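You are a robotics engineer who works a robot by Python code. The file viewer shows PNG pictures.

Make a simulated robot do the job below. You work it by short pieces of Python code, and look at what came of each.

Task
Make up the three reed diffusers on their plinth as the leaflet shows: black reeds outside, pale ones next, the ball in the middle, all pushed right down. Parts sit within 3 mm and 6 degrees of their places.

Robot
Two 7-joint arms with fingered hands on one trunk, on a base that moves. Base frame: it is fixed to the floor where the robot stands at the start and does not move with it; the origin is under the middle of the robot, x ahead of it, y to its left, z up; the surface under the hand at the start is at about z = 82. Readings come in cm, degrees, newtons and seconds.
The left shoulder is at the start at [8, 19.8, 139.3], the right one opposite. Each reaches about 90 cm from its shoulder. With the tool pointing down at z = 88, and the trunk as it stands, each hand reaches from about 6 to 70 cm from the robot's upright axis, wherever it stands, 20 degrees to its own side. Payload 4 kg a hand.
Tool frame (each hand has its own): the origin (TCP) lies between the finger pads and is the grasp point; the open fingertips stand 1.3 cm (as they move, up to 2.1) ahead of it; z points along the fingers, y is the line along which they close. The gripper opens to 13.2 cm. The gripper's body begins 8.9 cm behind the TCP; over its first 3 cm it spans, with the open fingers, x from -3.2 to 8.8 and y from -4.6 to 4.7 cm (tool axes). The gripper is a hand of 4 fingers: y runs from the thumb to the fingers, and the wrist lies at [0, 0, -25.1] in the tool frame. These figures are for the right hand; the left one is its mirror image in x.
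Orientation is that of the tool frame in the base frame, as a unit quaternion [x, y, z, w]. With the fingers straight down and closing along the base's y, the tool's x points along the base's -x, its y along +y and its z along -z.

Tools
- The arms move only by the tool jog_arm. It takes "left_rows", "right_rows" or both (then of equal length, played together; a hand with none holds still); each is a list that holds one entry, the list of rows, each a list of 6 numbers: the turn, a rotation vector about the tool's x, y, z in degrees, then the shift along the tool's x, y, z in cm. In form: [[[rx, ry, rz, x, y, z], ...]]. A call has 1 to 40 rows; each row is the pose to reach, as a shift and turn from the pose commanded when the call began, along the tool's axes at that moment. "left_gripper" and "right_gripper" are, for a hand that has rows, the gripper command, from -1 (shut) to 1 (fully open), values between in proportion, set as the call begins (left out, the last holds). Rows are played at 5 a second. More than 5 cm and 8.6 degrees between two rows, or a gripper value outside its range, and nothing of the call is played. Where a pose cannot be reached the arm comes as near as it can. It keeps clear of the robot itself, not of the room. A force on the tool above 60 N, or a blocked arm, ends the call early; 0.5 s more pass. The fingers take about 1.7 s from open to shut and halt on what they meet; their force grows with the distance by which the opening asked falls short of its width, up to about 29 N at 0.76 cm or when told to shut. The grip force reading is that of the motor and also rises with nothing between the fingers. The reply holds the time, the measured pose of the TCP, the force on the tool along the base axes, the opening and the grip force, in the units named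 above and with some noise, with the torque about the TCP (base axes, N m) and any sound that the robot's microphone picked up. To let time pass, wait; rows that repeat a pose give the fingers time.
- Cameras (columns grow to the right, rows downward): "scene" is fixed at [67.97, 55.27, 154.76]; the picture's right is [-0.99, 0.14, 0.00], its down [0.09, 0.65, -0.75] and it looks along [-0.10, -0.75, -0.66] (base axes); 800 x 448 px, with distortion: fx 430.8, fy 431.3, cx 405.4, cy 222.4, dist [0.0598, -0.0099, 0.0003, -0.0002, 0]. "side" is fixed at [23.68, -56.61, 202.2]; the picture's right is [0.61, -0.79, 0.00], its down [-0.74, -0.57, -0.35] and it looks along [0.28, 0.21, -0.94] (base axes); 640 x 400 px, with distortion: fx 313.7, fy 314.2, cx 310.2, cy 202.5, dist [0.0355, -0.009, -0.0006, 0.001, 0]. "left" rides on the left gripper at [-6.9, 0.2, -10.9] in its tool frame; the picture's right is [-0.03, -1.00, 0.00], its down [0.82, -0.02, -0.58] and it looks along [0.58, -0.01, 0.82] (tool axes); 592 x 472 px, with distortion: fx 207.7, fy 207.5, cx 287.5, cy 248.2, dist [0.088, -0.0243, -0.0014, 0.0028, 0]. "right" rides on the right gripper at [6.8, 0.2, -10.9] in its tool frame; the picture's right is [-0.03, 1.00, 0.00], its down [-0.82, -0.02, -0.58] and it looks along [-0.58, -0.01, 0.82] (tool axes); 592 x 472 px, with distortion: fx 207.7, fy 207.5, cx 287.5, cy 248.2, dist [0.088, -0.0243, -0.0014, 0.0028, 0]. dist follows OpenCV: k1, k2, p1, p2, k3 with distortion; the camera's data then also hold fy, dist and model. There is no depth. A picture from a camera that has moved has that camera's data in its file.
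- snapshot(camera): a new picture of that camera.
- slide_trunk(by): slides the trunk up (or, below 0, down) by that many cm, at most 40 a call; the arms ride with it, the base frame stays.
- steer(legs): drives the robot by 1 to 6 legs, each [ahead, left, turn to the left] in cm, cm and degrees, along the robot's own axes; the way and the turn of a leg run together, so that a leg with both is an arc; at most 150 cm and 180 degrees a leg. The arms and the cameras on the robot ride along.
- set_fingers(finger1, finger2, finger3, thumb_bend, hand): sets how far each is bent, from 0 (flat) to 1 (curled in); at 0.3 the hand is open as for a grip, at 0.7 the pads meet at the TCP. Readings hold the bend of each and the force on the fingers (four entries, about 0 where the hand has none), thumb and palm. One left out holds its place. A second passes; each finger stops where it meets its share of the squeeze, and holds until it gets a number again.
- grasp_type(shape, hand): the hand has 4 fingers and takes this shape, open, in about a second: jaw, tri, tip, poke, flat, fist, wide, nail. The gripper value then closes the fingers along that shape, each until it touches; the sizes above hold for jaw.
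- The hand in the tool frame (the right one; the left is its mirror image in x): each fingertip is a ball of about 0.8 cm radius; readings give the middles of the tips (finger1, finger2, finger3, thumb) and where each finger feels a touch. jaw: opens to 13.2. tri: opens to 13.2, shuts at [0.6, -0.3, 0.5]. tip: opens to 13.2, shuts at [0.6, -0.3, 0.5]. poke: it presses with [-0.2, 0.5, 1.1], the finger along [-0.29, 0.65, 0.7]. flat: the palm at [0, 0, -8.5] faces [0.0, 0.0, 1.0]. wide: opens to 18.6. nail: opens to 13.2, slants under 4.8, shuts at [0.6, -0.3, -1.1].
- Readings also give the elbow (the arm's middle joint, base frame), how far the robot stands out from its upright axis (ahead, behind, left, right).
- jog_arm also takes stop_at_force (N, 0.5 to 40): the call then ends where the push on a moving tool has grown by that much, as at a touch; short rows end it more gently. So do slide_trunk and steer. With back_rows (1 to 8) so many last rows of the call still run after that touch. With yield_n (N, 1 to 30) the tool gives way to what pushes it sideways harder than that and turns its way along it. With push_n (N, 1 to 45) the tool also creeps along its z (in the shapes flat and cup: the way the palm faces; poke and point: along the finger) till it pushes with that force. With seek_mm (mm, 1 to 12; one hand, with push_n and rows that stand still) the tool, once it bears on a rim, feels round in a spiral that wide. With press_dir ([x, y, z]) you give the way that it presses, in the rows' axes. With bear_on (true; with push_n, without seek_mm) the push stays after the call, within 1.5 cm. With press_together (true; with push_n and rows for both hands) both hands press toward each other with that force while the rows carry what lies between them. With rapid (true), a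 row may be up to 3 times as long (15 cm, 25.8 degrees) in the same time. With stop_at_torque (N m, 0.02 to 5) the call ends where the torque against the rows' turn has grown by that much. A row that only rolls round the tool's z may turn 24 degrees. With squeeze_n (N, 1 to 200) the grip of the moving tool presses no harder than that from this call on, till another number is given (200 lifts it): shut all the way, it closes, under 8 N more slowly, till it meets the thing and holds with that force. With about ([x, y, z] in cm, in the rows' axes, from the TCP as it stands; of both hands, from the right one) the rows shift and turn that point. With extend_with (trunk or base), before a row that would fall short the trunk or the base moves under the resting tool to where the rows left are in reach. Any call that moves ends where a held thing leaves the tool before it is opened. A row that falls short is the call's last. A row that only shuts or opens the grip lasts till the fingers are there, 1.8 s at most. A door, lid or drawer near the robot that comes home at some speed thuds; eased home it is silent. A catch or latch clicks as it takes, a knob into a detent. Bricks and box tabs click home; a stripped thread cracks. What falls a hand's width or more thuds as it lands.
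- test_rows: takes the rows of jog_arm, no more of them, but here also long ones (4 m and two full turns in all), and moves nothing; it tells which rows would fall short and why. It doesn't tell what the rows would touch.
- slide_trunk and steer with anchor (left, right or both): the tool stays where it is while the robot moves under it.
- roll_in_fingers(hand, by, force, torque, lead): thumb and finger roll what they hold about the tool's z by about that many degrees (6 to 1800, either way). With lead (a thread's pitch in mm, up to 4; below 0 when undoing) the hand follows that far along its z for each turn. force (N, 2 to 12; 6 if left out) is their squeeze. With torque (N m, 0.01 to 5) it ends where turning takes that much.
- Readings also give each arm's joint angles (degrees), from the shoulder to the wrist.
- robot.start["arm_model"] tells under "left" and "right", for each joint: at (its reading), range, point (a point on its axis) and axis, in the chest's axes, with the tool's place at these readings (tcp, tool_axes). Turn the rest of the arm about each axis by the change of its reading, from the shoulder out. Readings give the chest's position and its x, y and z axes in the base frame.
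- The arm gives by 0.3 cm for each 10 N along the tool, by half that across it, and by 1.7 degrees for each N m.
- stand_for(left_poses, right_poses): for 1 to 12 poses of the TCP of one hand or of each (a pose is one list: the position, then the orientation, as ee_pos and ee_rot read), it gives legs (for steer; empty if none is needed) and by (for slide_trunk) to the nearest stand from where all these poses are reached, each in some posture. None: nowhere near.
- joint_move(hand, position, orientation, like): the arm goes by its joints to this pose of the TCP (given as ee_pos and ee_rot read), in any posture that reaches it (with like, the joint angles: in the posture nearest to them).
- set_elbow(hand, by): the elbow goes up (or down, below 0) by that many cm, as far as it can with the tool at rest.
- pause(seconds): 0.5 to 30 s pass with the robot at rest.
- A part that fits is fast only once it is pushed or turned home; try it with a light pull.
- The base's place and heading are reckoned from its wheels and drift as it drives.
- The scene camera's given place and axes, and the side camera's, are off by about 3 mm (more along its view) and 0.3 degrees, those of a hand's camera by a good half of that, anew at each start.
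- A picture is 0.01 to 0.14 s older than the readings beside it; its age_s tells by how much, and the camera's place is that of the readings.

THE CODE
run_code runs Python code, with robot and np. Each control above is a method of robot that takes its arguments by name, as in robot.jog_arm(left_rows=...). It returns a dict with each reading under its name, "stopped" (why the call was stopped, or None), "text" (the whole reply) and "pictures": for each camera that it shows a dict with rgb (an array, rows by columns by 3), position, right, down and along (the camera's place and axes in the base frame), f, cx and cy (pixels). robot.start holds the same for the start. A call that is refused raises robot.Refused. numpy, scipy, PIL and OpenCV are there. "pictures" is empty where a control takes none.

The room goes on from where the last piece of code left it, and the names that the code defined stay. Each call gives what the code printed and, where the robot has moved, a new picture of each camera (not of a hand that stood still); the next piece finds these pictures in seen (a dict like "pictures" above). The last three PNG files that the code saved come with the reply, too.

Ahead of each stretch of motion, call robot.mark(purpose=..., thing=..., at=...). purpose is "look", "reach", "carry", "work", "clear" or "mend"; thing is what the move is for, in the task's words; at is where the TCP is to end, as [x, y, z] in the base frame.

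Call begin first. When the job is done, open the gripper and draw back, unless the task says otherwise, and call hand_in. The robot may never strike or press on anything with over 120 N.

Request:
begin()

```text
The code runs in /workdir/runs/start0.
time: 0.0
left_ee_pos: [63.59, 3.06, 114.27]
left_ee_rot: [0.0, 1.0, 0.0, 0.001]
left_wrist_force: [0.6, -0.2, 0.0]
left_ft_torque: [0.03, -0.02, -0.02]
left_finger_gap: 13.18
left_gripper_force: 0.1
left_shape: jaw
left_bend: [0.3, 0.3, 0.3, 0.3]
left_finger forces: [0.0, 0.0, 0.1, 0.0, 0.1, 0.1]
left_fingertips: [[-1.77, 7.36, 0.56], [1.79, 7.36, 0.44], [1.81, -7.37, 0.48], [-1.87, -7.36, 0.51]]
left_joint angles: [-16.7, 43.5, 42.6, 29.5, 113.6, 155.3, -139.7]
left_elbow: [35.38, 11.49, 129.73]
right_ee_pos: [35.28, -29.47, 98.66]
right_ee_rot: [0.0, 1.0, 0.0, 0.0]
right_wrist_force: [0.0, 0.5, -0.2]
right_ft_torque: [0.04, 0.01, 0.0]
right_finger_gap: 13.19
right_gripper_force: 0.0
right_shape: jaw
right_bend: [0.3, 0.3, 0.3, 0.3]
right_finger forces: [0.0, 0.0, 0.0, 0.1, 0.0, 0.0]
right_fingertips: [[1.8, 7.38, 0.48], [-1.78, 7.42, 0.51], [-1.86, -7.34, 0.54], [1.83, -7.36, 0.47]]
right_joint angles: [19.6, -41.2, 68.3, 89.6, 110.7, 158.7, 1.0]
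right_elbow: [7.66, -19.79, 113.34]
trunk travel left (down, up): [-80.3, 3.7]
robot x, y, heading: [0.12, 0.15, -0.1]
stands out: [73.0, 27.5, 28.1, 37.7]
chest position: [0.26, -0.13, 139.42]
chest axes: [[1.0, 0.0, -0.0023], [0.0, 1.0, 0.0007], [0.0023, -0.0007, 1.0]]
at 0 s; pictures: scene, right, left, side
```

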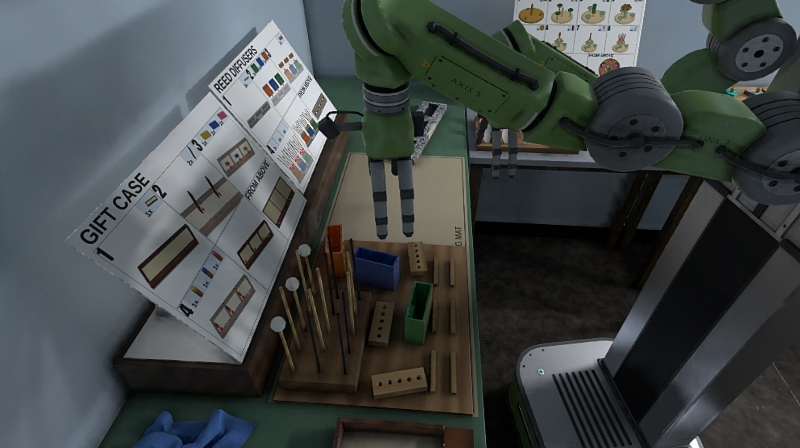

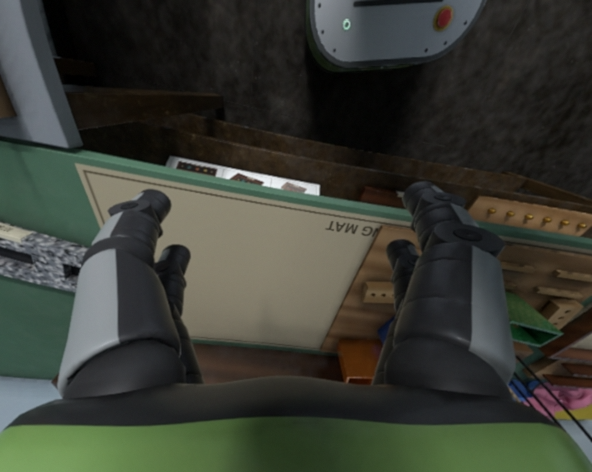

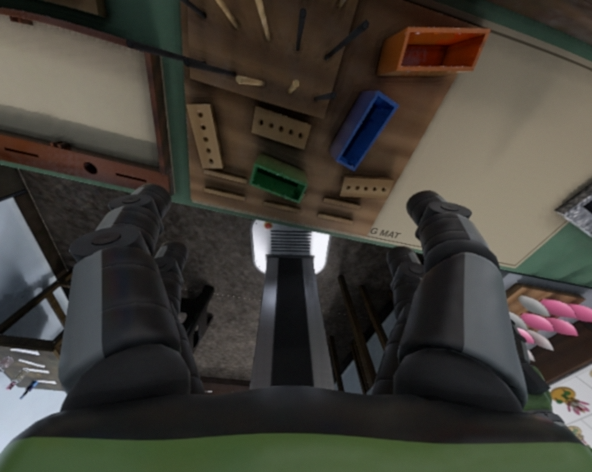

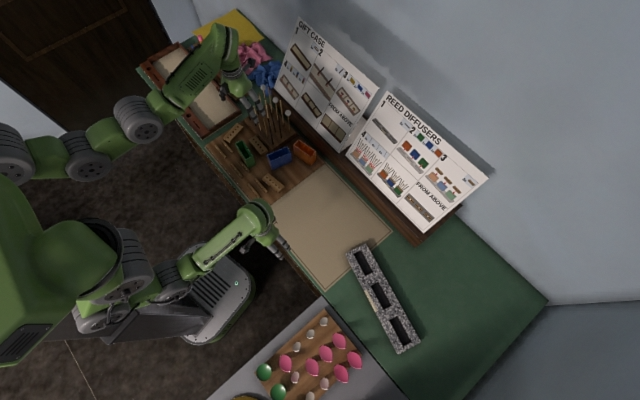

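```python
from PIL import Image
import cv2, json
print(robot.start.keys())
P=robot.start['pictures']
for k,v in P.items():
    print(k,{a:(b if a!='rgb' else b.shape) for a,b in v.items()})
print(robot.start['arm_model'])
def crop(pic,x0,y0,x1,y1,s,name):
    rgb=pic['rgb'] if isinstance(pic,dict) else pic
    im=Image.fromarray(np.asarray(rgb,np.uint8)).crop((x0,y0,x1,y1)).resize((int((x1-x0)*s),int((y1-y0)*s)),Image.BICUBIC)
    im.save(name)
crop(P['side'],335,80,505,245,6,'a.png')
crop(P['scene'],200,10,350,210,5,'b.png')
crop(P['scene'],255,200,485,430,5,'c.png')
```

```text
dict_keys(['stopped', 'text', 'time', 'left_ee_pos', 'left_ee_rot', 'left_wrist_force', 'left_ft_torque', 'left_finger_gap', 'left_gripper_force', 'left_shape', 'left_bend', 'left_finger forces', 'left_fingertips', 'left_joint angles', 'left_elbow', 'right_ee_pos', 'right_ee_rot', 'right_wrist_force', 'right_ft_torque', 'right_finger_gap', 'right_gripper_force', 'right_shape', 'right_bend', 'right_finger forces', 'right_fingertips', 'right_joint angles', 'right_elbow', 'trunk travel left (down, up)', 'robot x, y, heading', 'stands out', 'chest position', 'chest axes', 'pictures', 'arm_model'])
scene {'position': array([ 67.97,  55.27, 154.76]), 'right': array([-0.9903,  0.1387,  0.    ]), 'down': array([ 0.0912,  0.6512, -0.7534]), 'along': array([-0.1045, -0.7462, -0.6575]), 'f': 430.8, 'cx': 405.4, 'cy': 222.4, 'fy': 431.3, 'dist': array([ 0.0598, -0.0099,  0.0003, -0.0002,  0.    ]), 'model': 'radial', 'age_s': 0.055, 'rgb': (448, 800, 3)}
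right {'position': array([ 28.35, -29.27, 109.7 ]), 'right': array([2.520e-02, 9.997e-01, 6.000e-04]), 'down': array([ 0.8159, -0.0209,  0.5779]), 'along': array([ 0.5778, -0.0141, -0.8162]), 'f': 207.7, 'cx': 287.5, 'cy': 248.2, 'fy': 207.5, 'dist': array([ 0.088 , -0.0243, -0.0014,  0.0028,  0.    ]), 'model': 'radial', 'age_s': 0.025, 'rgb': (472, 592, 3)}
left {'position': array([ 70.29,   3.38, 125.21]), 'right': array([ 2.360e-02, -9.997e-01,  2.000e-04]), 'down': array([-0.8159, -0.0191,  0.578 ]), 'along': array([-0.5778, -0.0138, -0.816 ]), 'f': 207.7, 'cx': 287.5, 'cy': 248.2, 'fy': 207.5, 'dist': array([ 0.088 , -0.0243, -0.0014,  0.0028,  0.    ]), 'model': 'radial', 'age_s': 0.032, 'rgb': (472, 592, 3)}
side {'position': array([ 23.68, -56.61, 202.2 ]), 'right': array([ 0.6128, -0.7902,  0.    ]), 'down': array([-0.7402, -0.574 , -0.3501]), 'along': array([ 0.2767,  0.2145, -0.9367]), 'f': 313.7, 'cx': 310.2, 'cy': 202.5, 'fy': 314.2, 'dist': array([ 0.0355, -0.009 , -0.0006,  0.001 ,  0.    ]), 'model': 'radial', 'age_s': 0.051, 'rgb': (400, 640, 3)}
{'left': {'at': [-16.7, 43.53, 42.64, 29.46, 113.61, 155.32, -139.67], 'range': [[-107.0, 107.0], [-66.0, 124.0], [-26.0, 95.0], [2.0, 147.0], [-164.0, 164.0], [-164.0, 164.0], [-172.0, 172.0]], 'point': [[7.66, 19.86, 10.02], [7.68, 19.85, 0.02], [18.79, 16.52, -12.13], [35.06, 11.63, -9.62], [44.98, 8.66, -8.62], [62.88, 3.28, 0.4], [62.91, 3.28, -6.6]], 'axis': [[-0.0023, 0.0007, 1.0], [-0.2874, -0.9578, 0.0], [-0.2874, -0.9578, 0.0], [-0.2874, -0.9578, 0.0], [-0.8626, 0.2589, -0.4346], [-0.6621, 0.5607, 0.4972], [-0.0038, 0.0008, 1.0]], 'slides': [False, False, False, False, False, False, False], 'tcp': [62.97, 3.26, -24.74], 'tool_axes': [[-1.0, -0.0002, -0.0037], [-0.0002, 1.0, -0.0008], [0.0038, -0.0008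, -1.0]]}, 'right': {'at': [19.64, -41.24, 68.33, 89.64, 110.66, 158.68, 1.0], 'range': [[-107.0, 107.0], [-66.0, 124.0], [-26.0, 95.0], [2.0, 147.0], [-164.0, 164.0], [-164.0, 164.0], [-172.0, 172.0]], 'point': [[7.66, -19.65, 10.05], [7.68, -19.66, 0.05], [-2.72, -15.94, -12.61], [7.54, -19.6, -25.89], [17.28, -23.08, -24.7], [34.71, -29.3, -15.32], [34.73, -29.31, -22.32]], 'axis': [[0.0023, -0.0007, -1.0], [-0.3362, -0.9418, -0.0001], [-0.3362, -0.9418, -0.0001], [-0.3362, -0.9418, -0.0001], [0.8401, -0.2999, 0.452], [0.8678, 0.0147, -0.4967], [0.004, -0.0006, -1.0]], 'slides': [False, False, False, False, False, False, False], 'tcp': [34.81, -29.32, -40.45], 'tool_axes': [[-1.0, 0.0001, -0.004], [0.0001, 1.0, -0.0006], [0.004, -0.0006, -1.0]]}}
at 0 s; pictures: a.png, b.png, c.png
```

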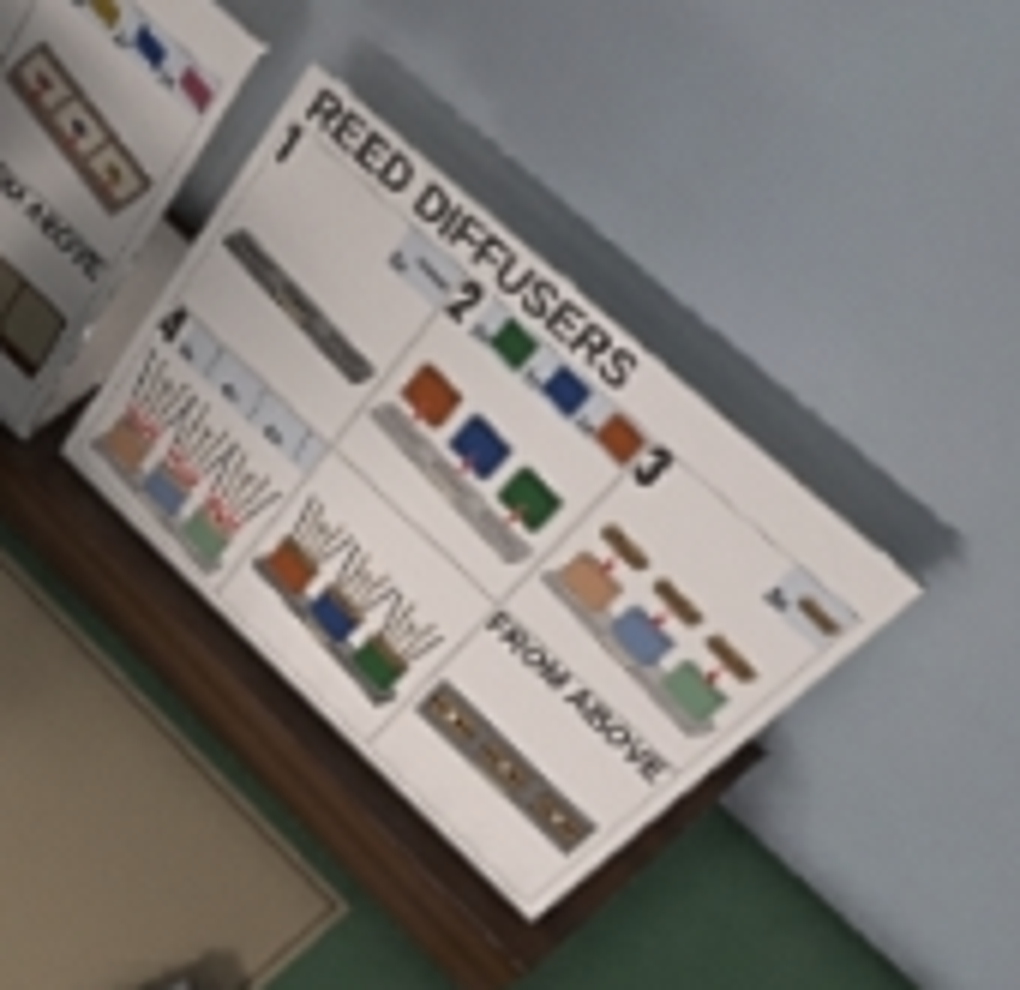

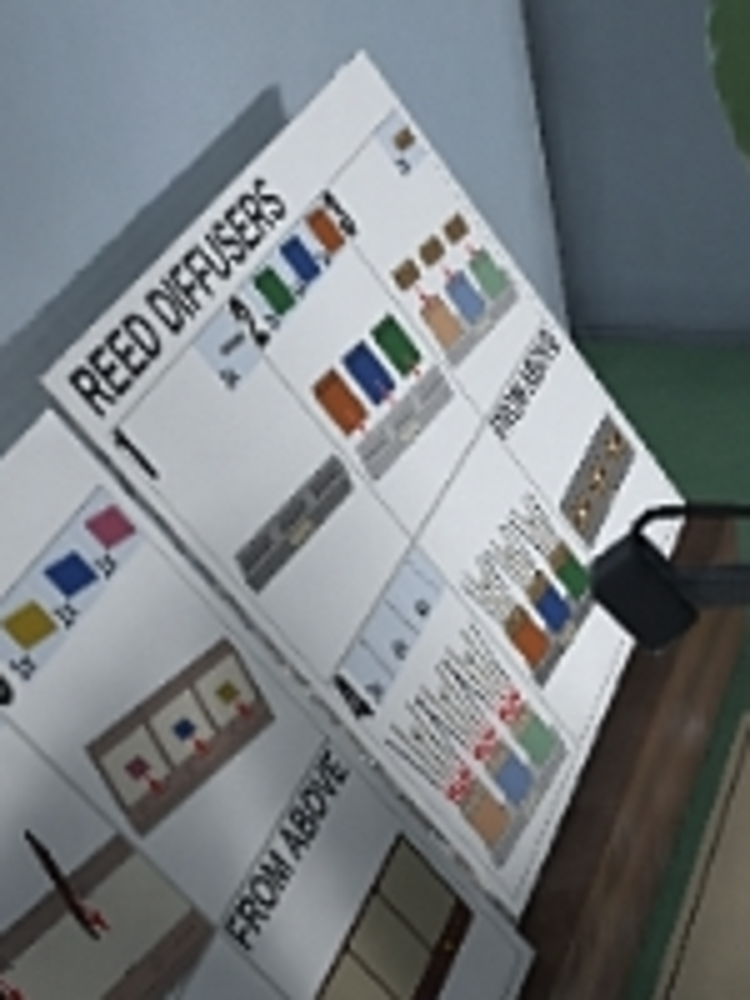

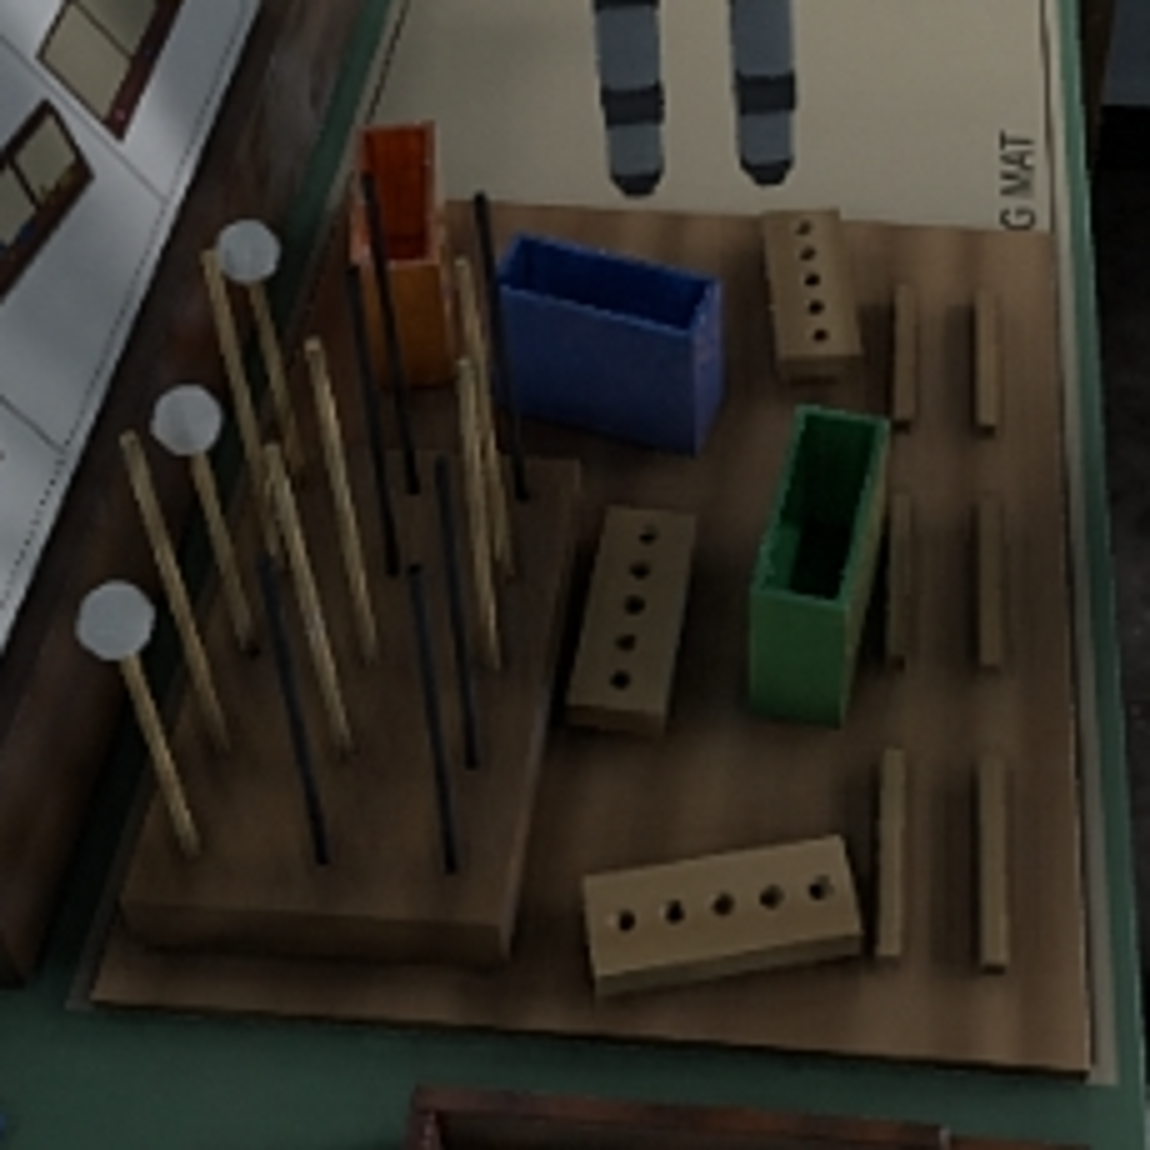

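```python
import time
def cam(p):
    R=np.array([p['right'],p['down'],p['along']],float)
    U,_,Vt=np.linalg.svd(R); R=U@Vt
    K=np.array([[p['f'],0,p['cx']],[0,p['fy'],p['cy']],[0,0,1.]])
    return R,np.array(p['position'],float),K,np.array(p['dist'],float)
def proj(p,X):
    R,C,K,d=cam(p); X=np.asarray(X,float); sh=X.shape[:-1]
    Y=(X.reshape(-1,3)-C)@R.T
    x=Y[:,0]/Y[:,2]; y=Y[:,1]/Y[:,2]; r2=x*x+y*y
    k1,k2,p1,p2,k3=d
    r2c=np.minimum(r2,3.6)
    rad=1+k1*r2c+k2*r2c**2+k3*r2c**3
    xd=x*rad+2*p1*x*y+p2*(r2+2*x*x); yd=y*rad+p1*(r2+2*y*y)+2*p2*x*y
    uv=np.stack([K[0,0]*xd+K[0,2],K[1,1]*yd+K[1,2]],-1)
    uv[Y[:,2]<=0]=-1e4
    return uv.reshape(sh+(2,))
def ray(p,u,v):
    R,C,K,d=cam(p)
    q=cv2.undistortPointsIter(np.array([[[u,v]]],float),K,d,None,None,(3,100,1e-9))[0,0]
    w=R.T@np.array([q[0],q[1],1]); return C,w/np.linalg.norm(w)
def onz(p,u,v,z):
    C,w=ray(p,u,v); return C+w*(z-C[2])/w[2]
def tri(*obs):
    A=np.zeros((3,3));b=np.zeros(3);rs=[]
    for p,u,v in obs:
        C,w=ray(p,u,v);M=np.eye(3)-np.outer(w,w);A+=M;b+=M@C;rs.append((C,M))
    X=np.linalg.solve(A,b)
    return X,[round(float(np.linalg.norm(M@(X-C))),2) for C,M in rs]
def avg(name,n=8):
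    ps=[robot.snapshot(camera=name)['pictures'][name] for i in range(n)]
    p=dict(ps[-1]); p['rgb']=np.mean([q['rgb'].astype(float) for q in ps],0)
    for k in ['position','right','down','along']: p[k]=np.mean([q[k] for q in ps],0)
    return p
def gam(rgb,g=0.7,gain=1.0):
    return np.clip(255*(np.clip(np.asarray(rgb,float)*gain,0,255)/255)**g,0,255).astype(np.uint8)
def rect(p,O,ex,ey,w,h,s):
    a,b=np.meshgrid(np.arange(int(w*s))/s,np.arange(int(h*s))/s)
    X=np.array(O)+a[...,None]*np.array(ex)+b[...,None]*np.array(ey)
    uv=proj(p,X).astype(np.float32)
    return cv2.remap(np.asarray(p['rgb'],np.float32),uv[...,0],uv[...,1],cv2.INTER_CUBIC)
t0=time.time()
S0=avg('scene',12);D0=avg('side',12);L0=avg('left',12);R0=avg('right',12)
print(time.time()-t0)
TL,e=tri((D0,335+313/6-.5,80+65/6-.5),(S0,200+42/5-.5,10+378/5-.5));print(TL,e)
TR,e=tri((D0,335+921/6-.5,80+590/6-.5),(S0,200+361/5-.5,10+50/5-.5));print(TR,e)
BR,e=tri((D0,335+533/6-.5,80+918/6-.5),(S0,200+687/5-.5,10+505/5-.5));print(BR,e)
BL,e=tri((D0,335+64/6-.5,80+455/6-.5),(S0,200+515/5-.5,10+925/5-.5));print(BL,e)
ex=(TR-TL+BR-BL);W=np.linalg.norm(ex)/2;ex/=2*W
ey=(BL-TL+BR-TR);H=np.linalg.norm(ey)/2;ey/=2*H
print(W,H,ex,ey)
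Image.fromarray(gam(rect(D0,TL-ex-ey,ex,ey,W+2,H+2,28),1,1.2)).save('a.png')
Image.fromarray(gam(rect(S0,TL-ex-ey,ex,ey,W+2,H+2,28),1,1.2)).save('b.png')
crop(gam(D0['rgb']),325,230,440,365,8,'c.png')
```

```text
29.205058336257935
[ 95.18136925 -33.05270006 117.88089205] [0.15, 0.15]
[ 86.29753781 -73.57235308 118.1835935 ] [0.06, 0.06]
[ 71.83026162 -70.5586941   92.53133026] [0.02, 0.02]
[ 80.88159801 -29.99097263  91.46946039] [0.11, 0.11]
41.52919034360568 29.895993307798953 [-0.21593447 -0.97626963  0.01642906] [-0.48111878  0.10160871 -0.87074703]
at 0 s; pictures: a.png, b.png, c.png
```

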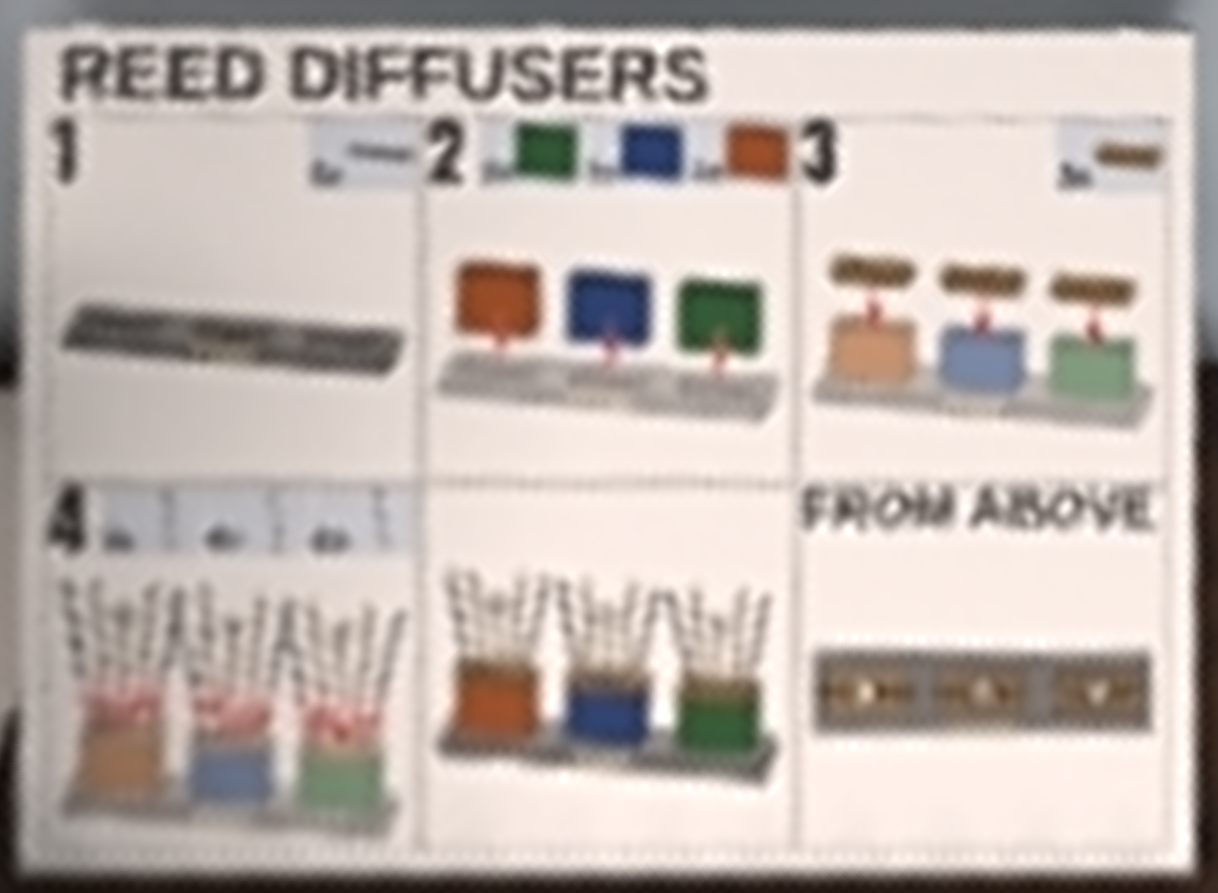

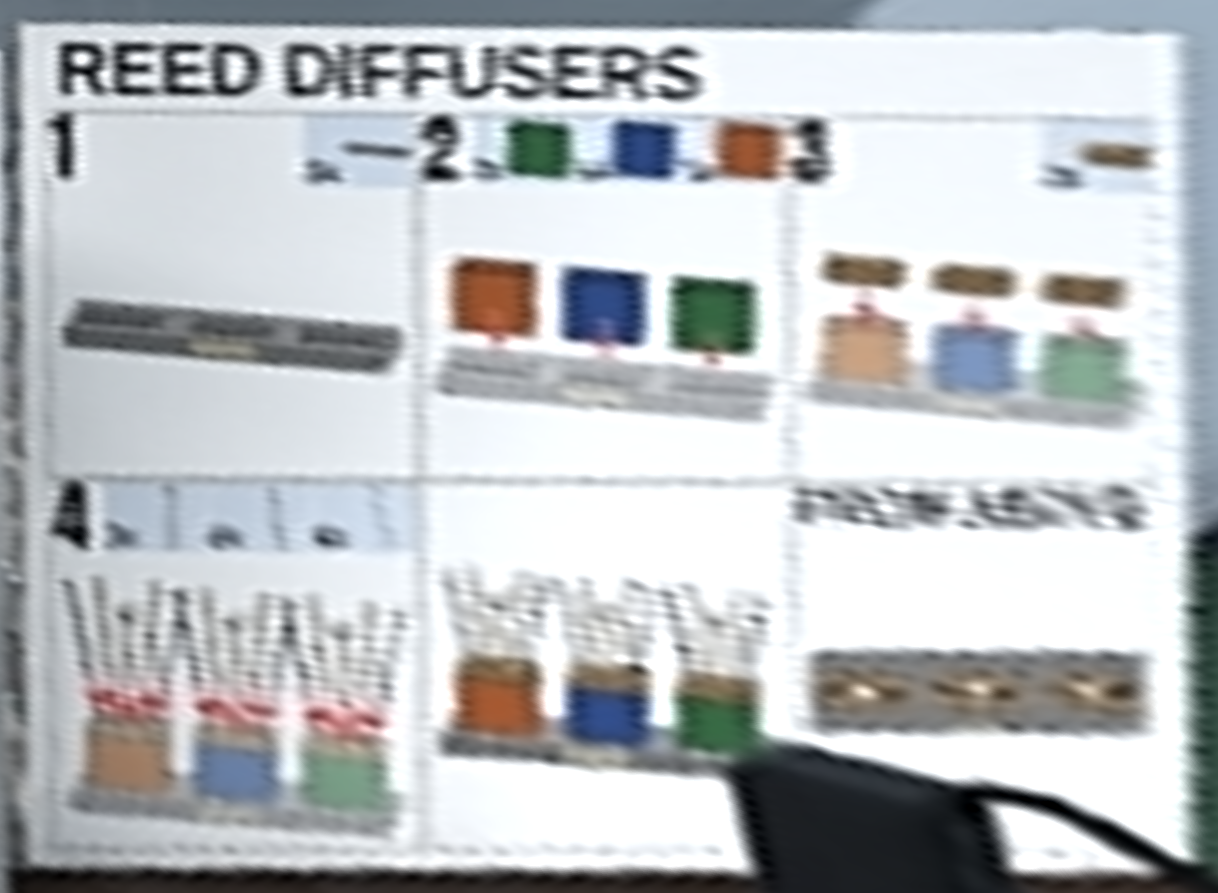

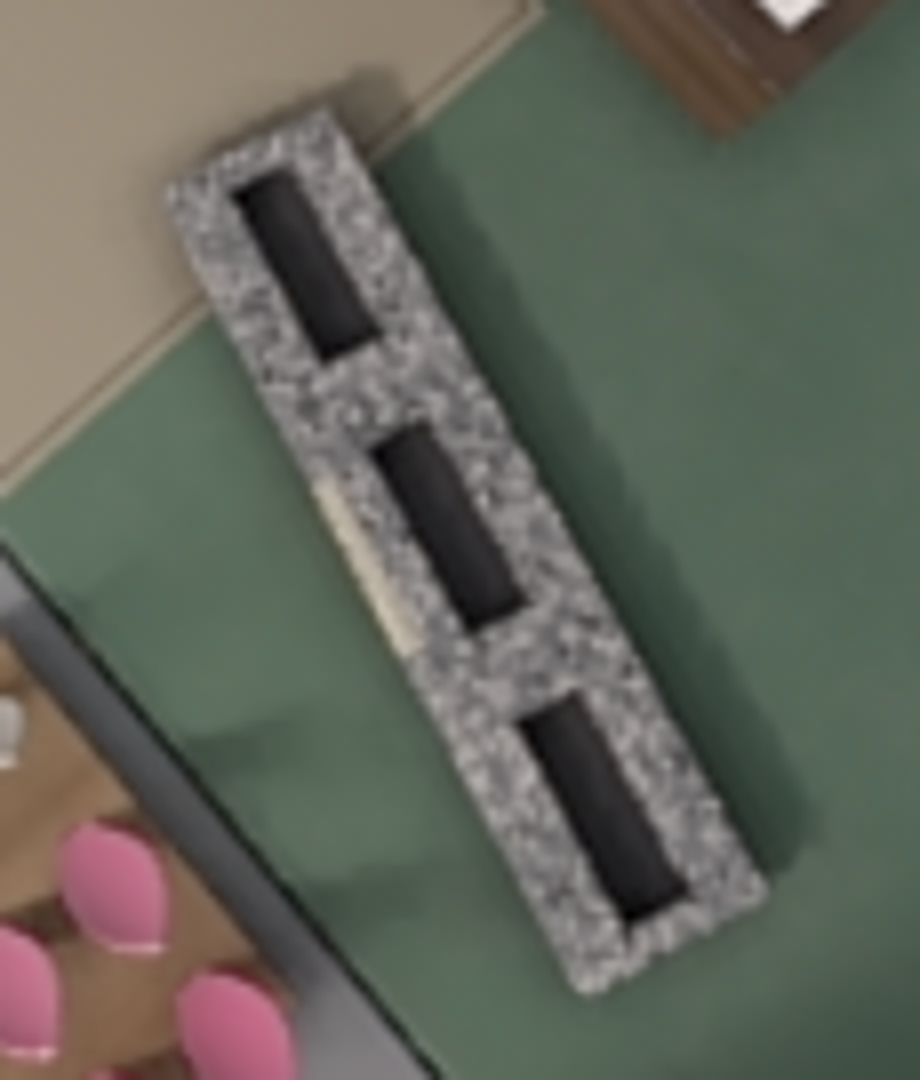

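```python
def top(p,x0,x1,y0,y1,z,s,name=None,g=0.7,step=5,gain=1.0):
    # image up=+x, right=-y
    im=gam(rect(p,[x1,y1,z],[0,-1,0],[-1,0,0],y1-y0,x1-x0,s),g,gain).copy()
    if step:
        for x in np.arange(np.ceil(x0/step)*step,x1,step):
            r=int(round((x1-x)*s)); cv2.line(im,(0,r),(12,r),(255,255,0),1); cv2.putText(im,'%g'%x,(14,r+4),0,0.4,(255,255,0),1)
            for y in np.arange(np.ceil(y0/step)*step,y1,step):
                c=int(round((y1-y)*s)); cv2.circle(im,(c,r),1,(0,255,255),-1)
        for y in np.arange(np.ceil(y0/step)*step,y1,step):
            c=int(round((y1-y)*s)); cv2.line(im,(c,0),(c,12),(255,255,0),1); cv2.putText(im,'%g'%y,(c-10,24),0,0.4,(255,255,0),1)
    if name: Image.fromarray(im).save(name)
    return im
top(D0,10,100,-105,45,82,9,'a.png')
top(L0,35,90,-30,25,82,20,'b.png',g=0.6)
crop(gam(L0['rgb'],0.6),160,0,500,250,4,'c.png')
```

```text
at 0 s; pictures: a.png, b.png, c.png
```

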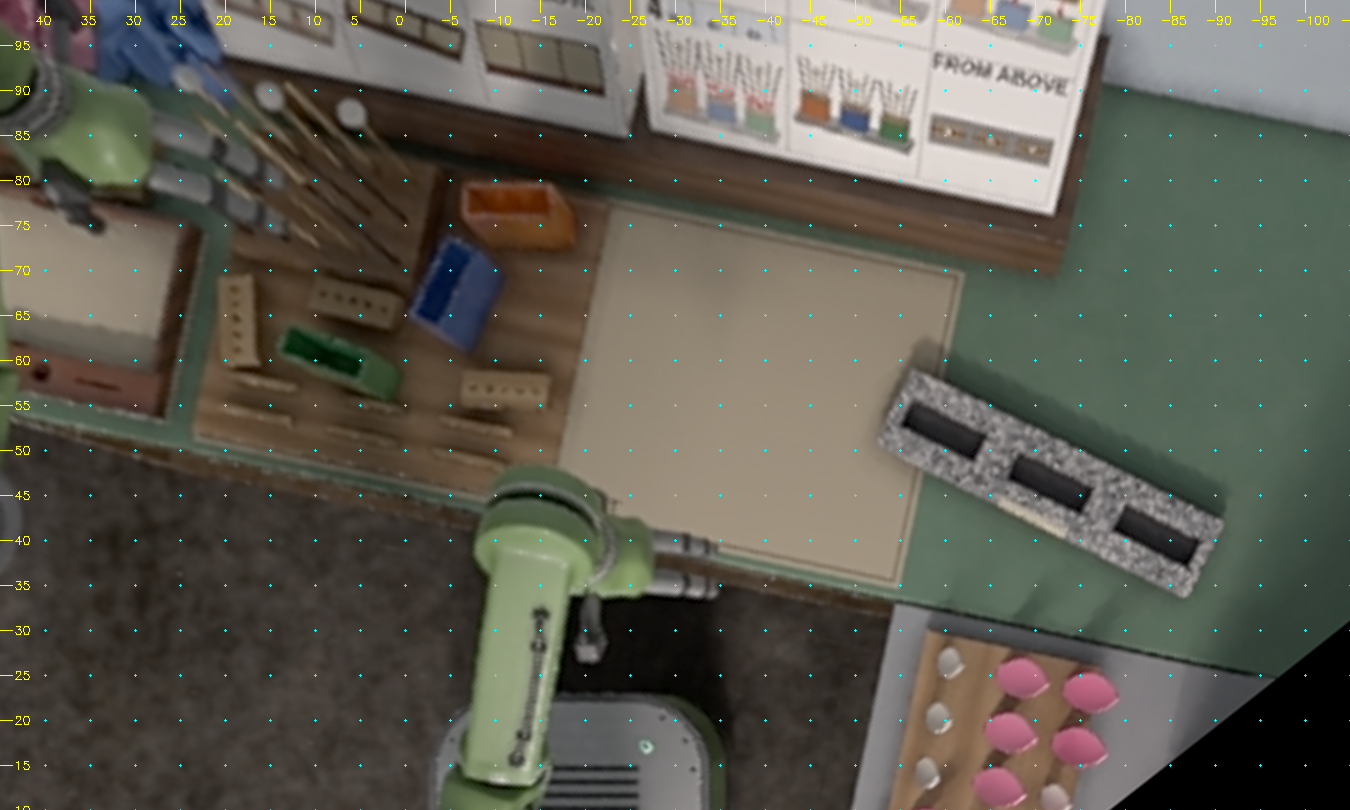

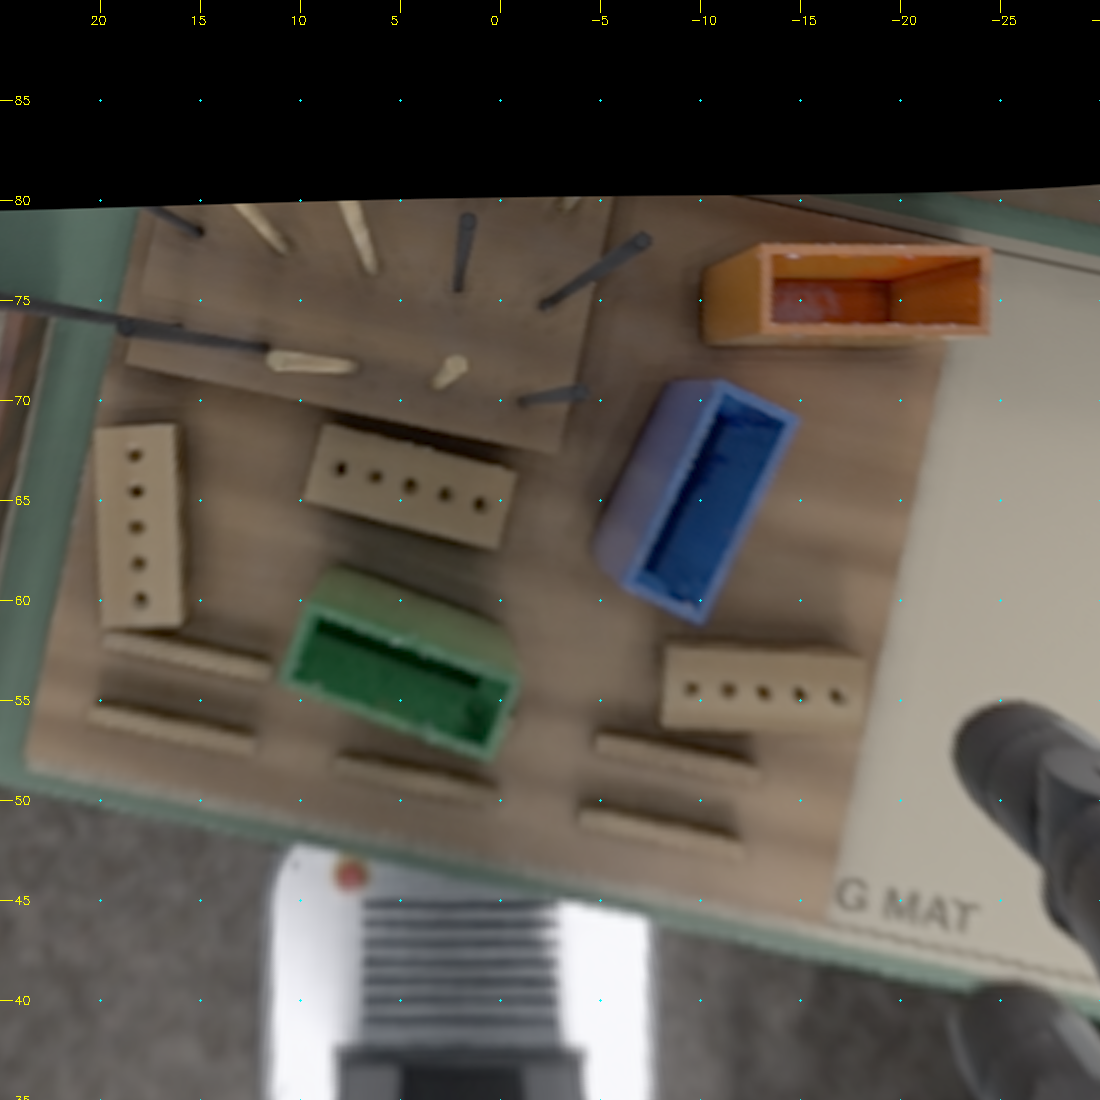

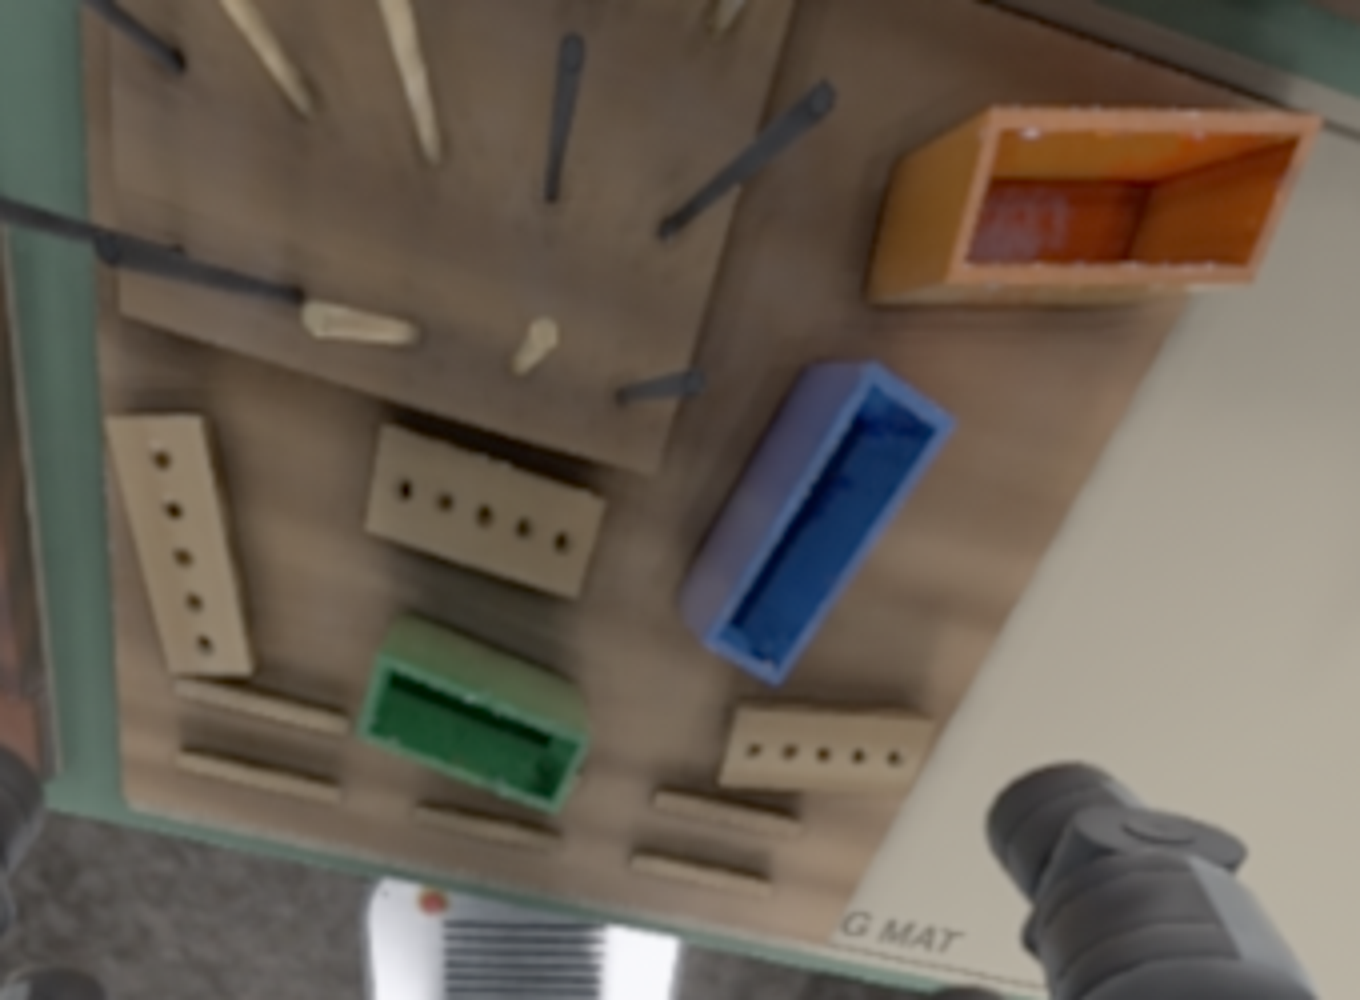

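```python
def cs(x,y): return (S0,255+x/5-.5,200+y/5-.5)
def cl(x,y): return (L0,160+x/4-.5,y/4-.5)
np.set_printoptions(precision=2,suppress=True,linewidth=160)
pairs={
'green tl':(cs(752,592),cl(383,650)),'green tr':(cs(845,604),cl(358,737)),'green far l':(cs(798,407),cl(590,730)),'green far r':(cs(890,417),cl(558,812)),
'green bot':(cs(750,710),cl(402,615)),
'blue a':(cs(494,283),cl(872,362)),'blue b':(cs(518,234),cl(955,421)),'blue c':(cs(722,276),cl(778,686)),'blue d':(cs(700,330),cl(703,642)),
'or a':(cs(351,262),cl(988,108)),'or b':(cs(440,262),cl(946,281)),'or c':(cs(434,122),cl(1252,282)),'or d':(cs(358,126),cl(1322,115)),
'or bot':(cs(448,384),cl(867,303)),
'capA h1':(cs(625,920),cl(161,459)),'capA h5':(cs(820,888),cl(204,643)),
'capB h1':(cs(620,679),cl(405,489)),'capB h5':(cs(649,536),cl(561,541)),
'capC h1':(cs(820,334),cl(754,749)),'capC h5':(cs(803,228),cl(895,757)),
'capA c1':(cs(584,877),cl(203,414)),'capA c2':(cs(592,968),cl(106,416)),'capA c3':(cs(862,922),cl(170,676)),'capA c4':(cs(841,836),cl(252,672)),
'stand c1':(cs(510,925),cl(120,314)),'stand c2':(cs(581,461),cl(657,474)),
'tray c':(cs(1090,1072),cl(128,806)),'tray d':(cs(1053,234),cl(831,941)),
'r1 bot':(cs(522,498),cl(622,397)),'r1 top':(cs(480,196),cl(694,382)),
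'r2 bot':(cs(509,578),cl(521,367)),'r2 top':(cs(463,262),cl(544,332)),
'r3 bot':(cs(494,668),cl(411,333)),'r3 top':(cs(464,361),cl(320,319)),
'r4 bot':(cs(473,767),cl(296,295)),'r4 top':(cs(441,457),cl(108,248)),
'm1 bot':(cs(413,491),cl(667,231)),'m1 top':(cs(366,175),cl(821,97)),
'm2 bot':(cs(393,573),cl(552,197)),'m2 top':(cs(353,266),cl(572,47)),
'm3 bot':(cs(371,660),cl(433,159)),'m4 bot':(cs(346,751),cl(308,111)),'m5 bot':(cs(322,862),cl(180,65)),
}
T={}
for k,v in pairs.items():
    X,e=tri(*v);T[k]=X;print(k,X,e)
crop(gam(S0['rgb'],0.6),260,225,380,400,7,'a.png')
crop(gam(R0['rgb'],0.6),280,0,592,440,3,'b.png')
crop(gam(D0['rgb'],0.6),130,170,400,400,5,'c.png')
```

```text
green tl [61.76  8.23 90.32] [0.3, 0.3]
green tr [58.51  9.46 90.66] [0.25, 0.25]
green far l [58.78 -0.22 90.23] [0.35, 0.35]
green far r [55.27  0.91 90.37] [0.3, 0.3]
green bot [61.72  8.27 83.08] [0.16, 0.16]
blue a [70.41 -7.91 91.2 ] [0.47, 0.47]
blue b [ 69.1  -11.31  90.54] [0.29, 0.29]
blue c [60.79 -7.48 90.57] [0.27, 0.27]
blue d [62.28 -4.19 90.93] [0.45, 0.45]
or a [75.84 -9.04 92.16] [0.21, 0.21]
or b [72.42 -9.54 91.14] [0.32, 0.32]
or c [ 72.4  -18.61  90.99] [0.28, 0.28]
or d [ 75.73 -18.15  91.63] [0.33, 0.33]
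or bot [72.59 -9.82 83.33] [0.11, 0.11]
capA h1 [67.3  17.18 85.22] [0.2, 0.2]
capA h5 [60.56 16.93 85.09] [0.26, 0.26]
capB h1 [66.65  7.63 85.19] [0.24, 0.24]
capB h5 [64.95  1.2  85.2 ] [0.3, 0.3]
capC h1 [56.36 -8.75 85.01] [0.3, 0.3]
capC h5 [ 55.99 -15.62  84.84] [0.27, 0.27]
capA c1 [68.67 15.3  85.02] [0.3, 0.3]
capA c2 [68.56 18.84 85.48] [0.21, 0.21]
capA c3 [59.31 18.58 85.56] [0.18, 0.18]
capA c4 [59.44 15.04 85.  ] [0.21, 0.21]
stand c1 [71.32 17.28 86.14] [0.36, 0.36]
stand c2 [67.35 -2.36 86.01] [0.29, 0.29]
tray c [52.14 23.29 82.9 ] [0.05, 0.05]
tray d [ 43.47 -16.82  81.51] [0.3, 0.3]
r1 bot [69.75 -0.69 86.17] [0.2, 0.2]
r1 top [ 70.1   -0.4  103.09] [0.25, 0.25]
r2 bot [70.51  3.09 86.11] [0.23, 0.23]
r2 top [ 70.83   2.77 103.1 ] [0.27, 0.27]
r3 bot [71.3   7.07 86.09] [0.27, 0.27]
r3 top [ 70.93   7.28 103.1 ] [0.24, 0.24]
r4 bot [72.21 11.06 86.02] [0.23, 0.23]
r4 top [ 71.78  11.2  103.16] [0.24, 0.24]
m1 bot [74.08 -1.69 86.19] [0.21, 0.21]
m1 top [ 73.99  -1.89 103.3 ] [0.24, 0.24]
m2 bot [74.87  2.23 86.17] [0.16, 0.16]
m2 top [ 74.48   2.52 103.25] [0.28, 0.28]
m3 bot [75.68  6.14 86.22] [0.12, 0.12]
m4 bot [76.55 10.01 86.44] [0.13, 0.13]
m5 bot [77.43 13.94 85.98] [0.17, 0.17]
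at 0 s; pictures: a.png, b.png, c.png
```

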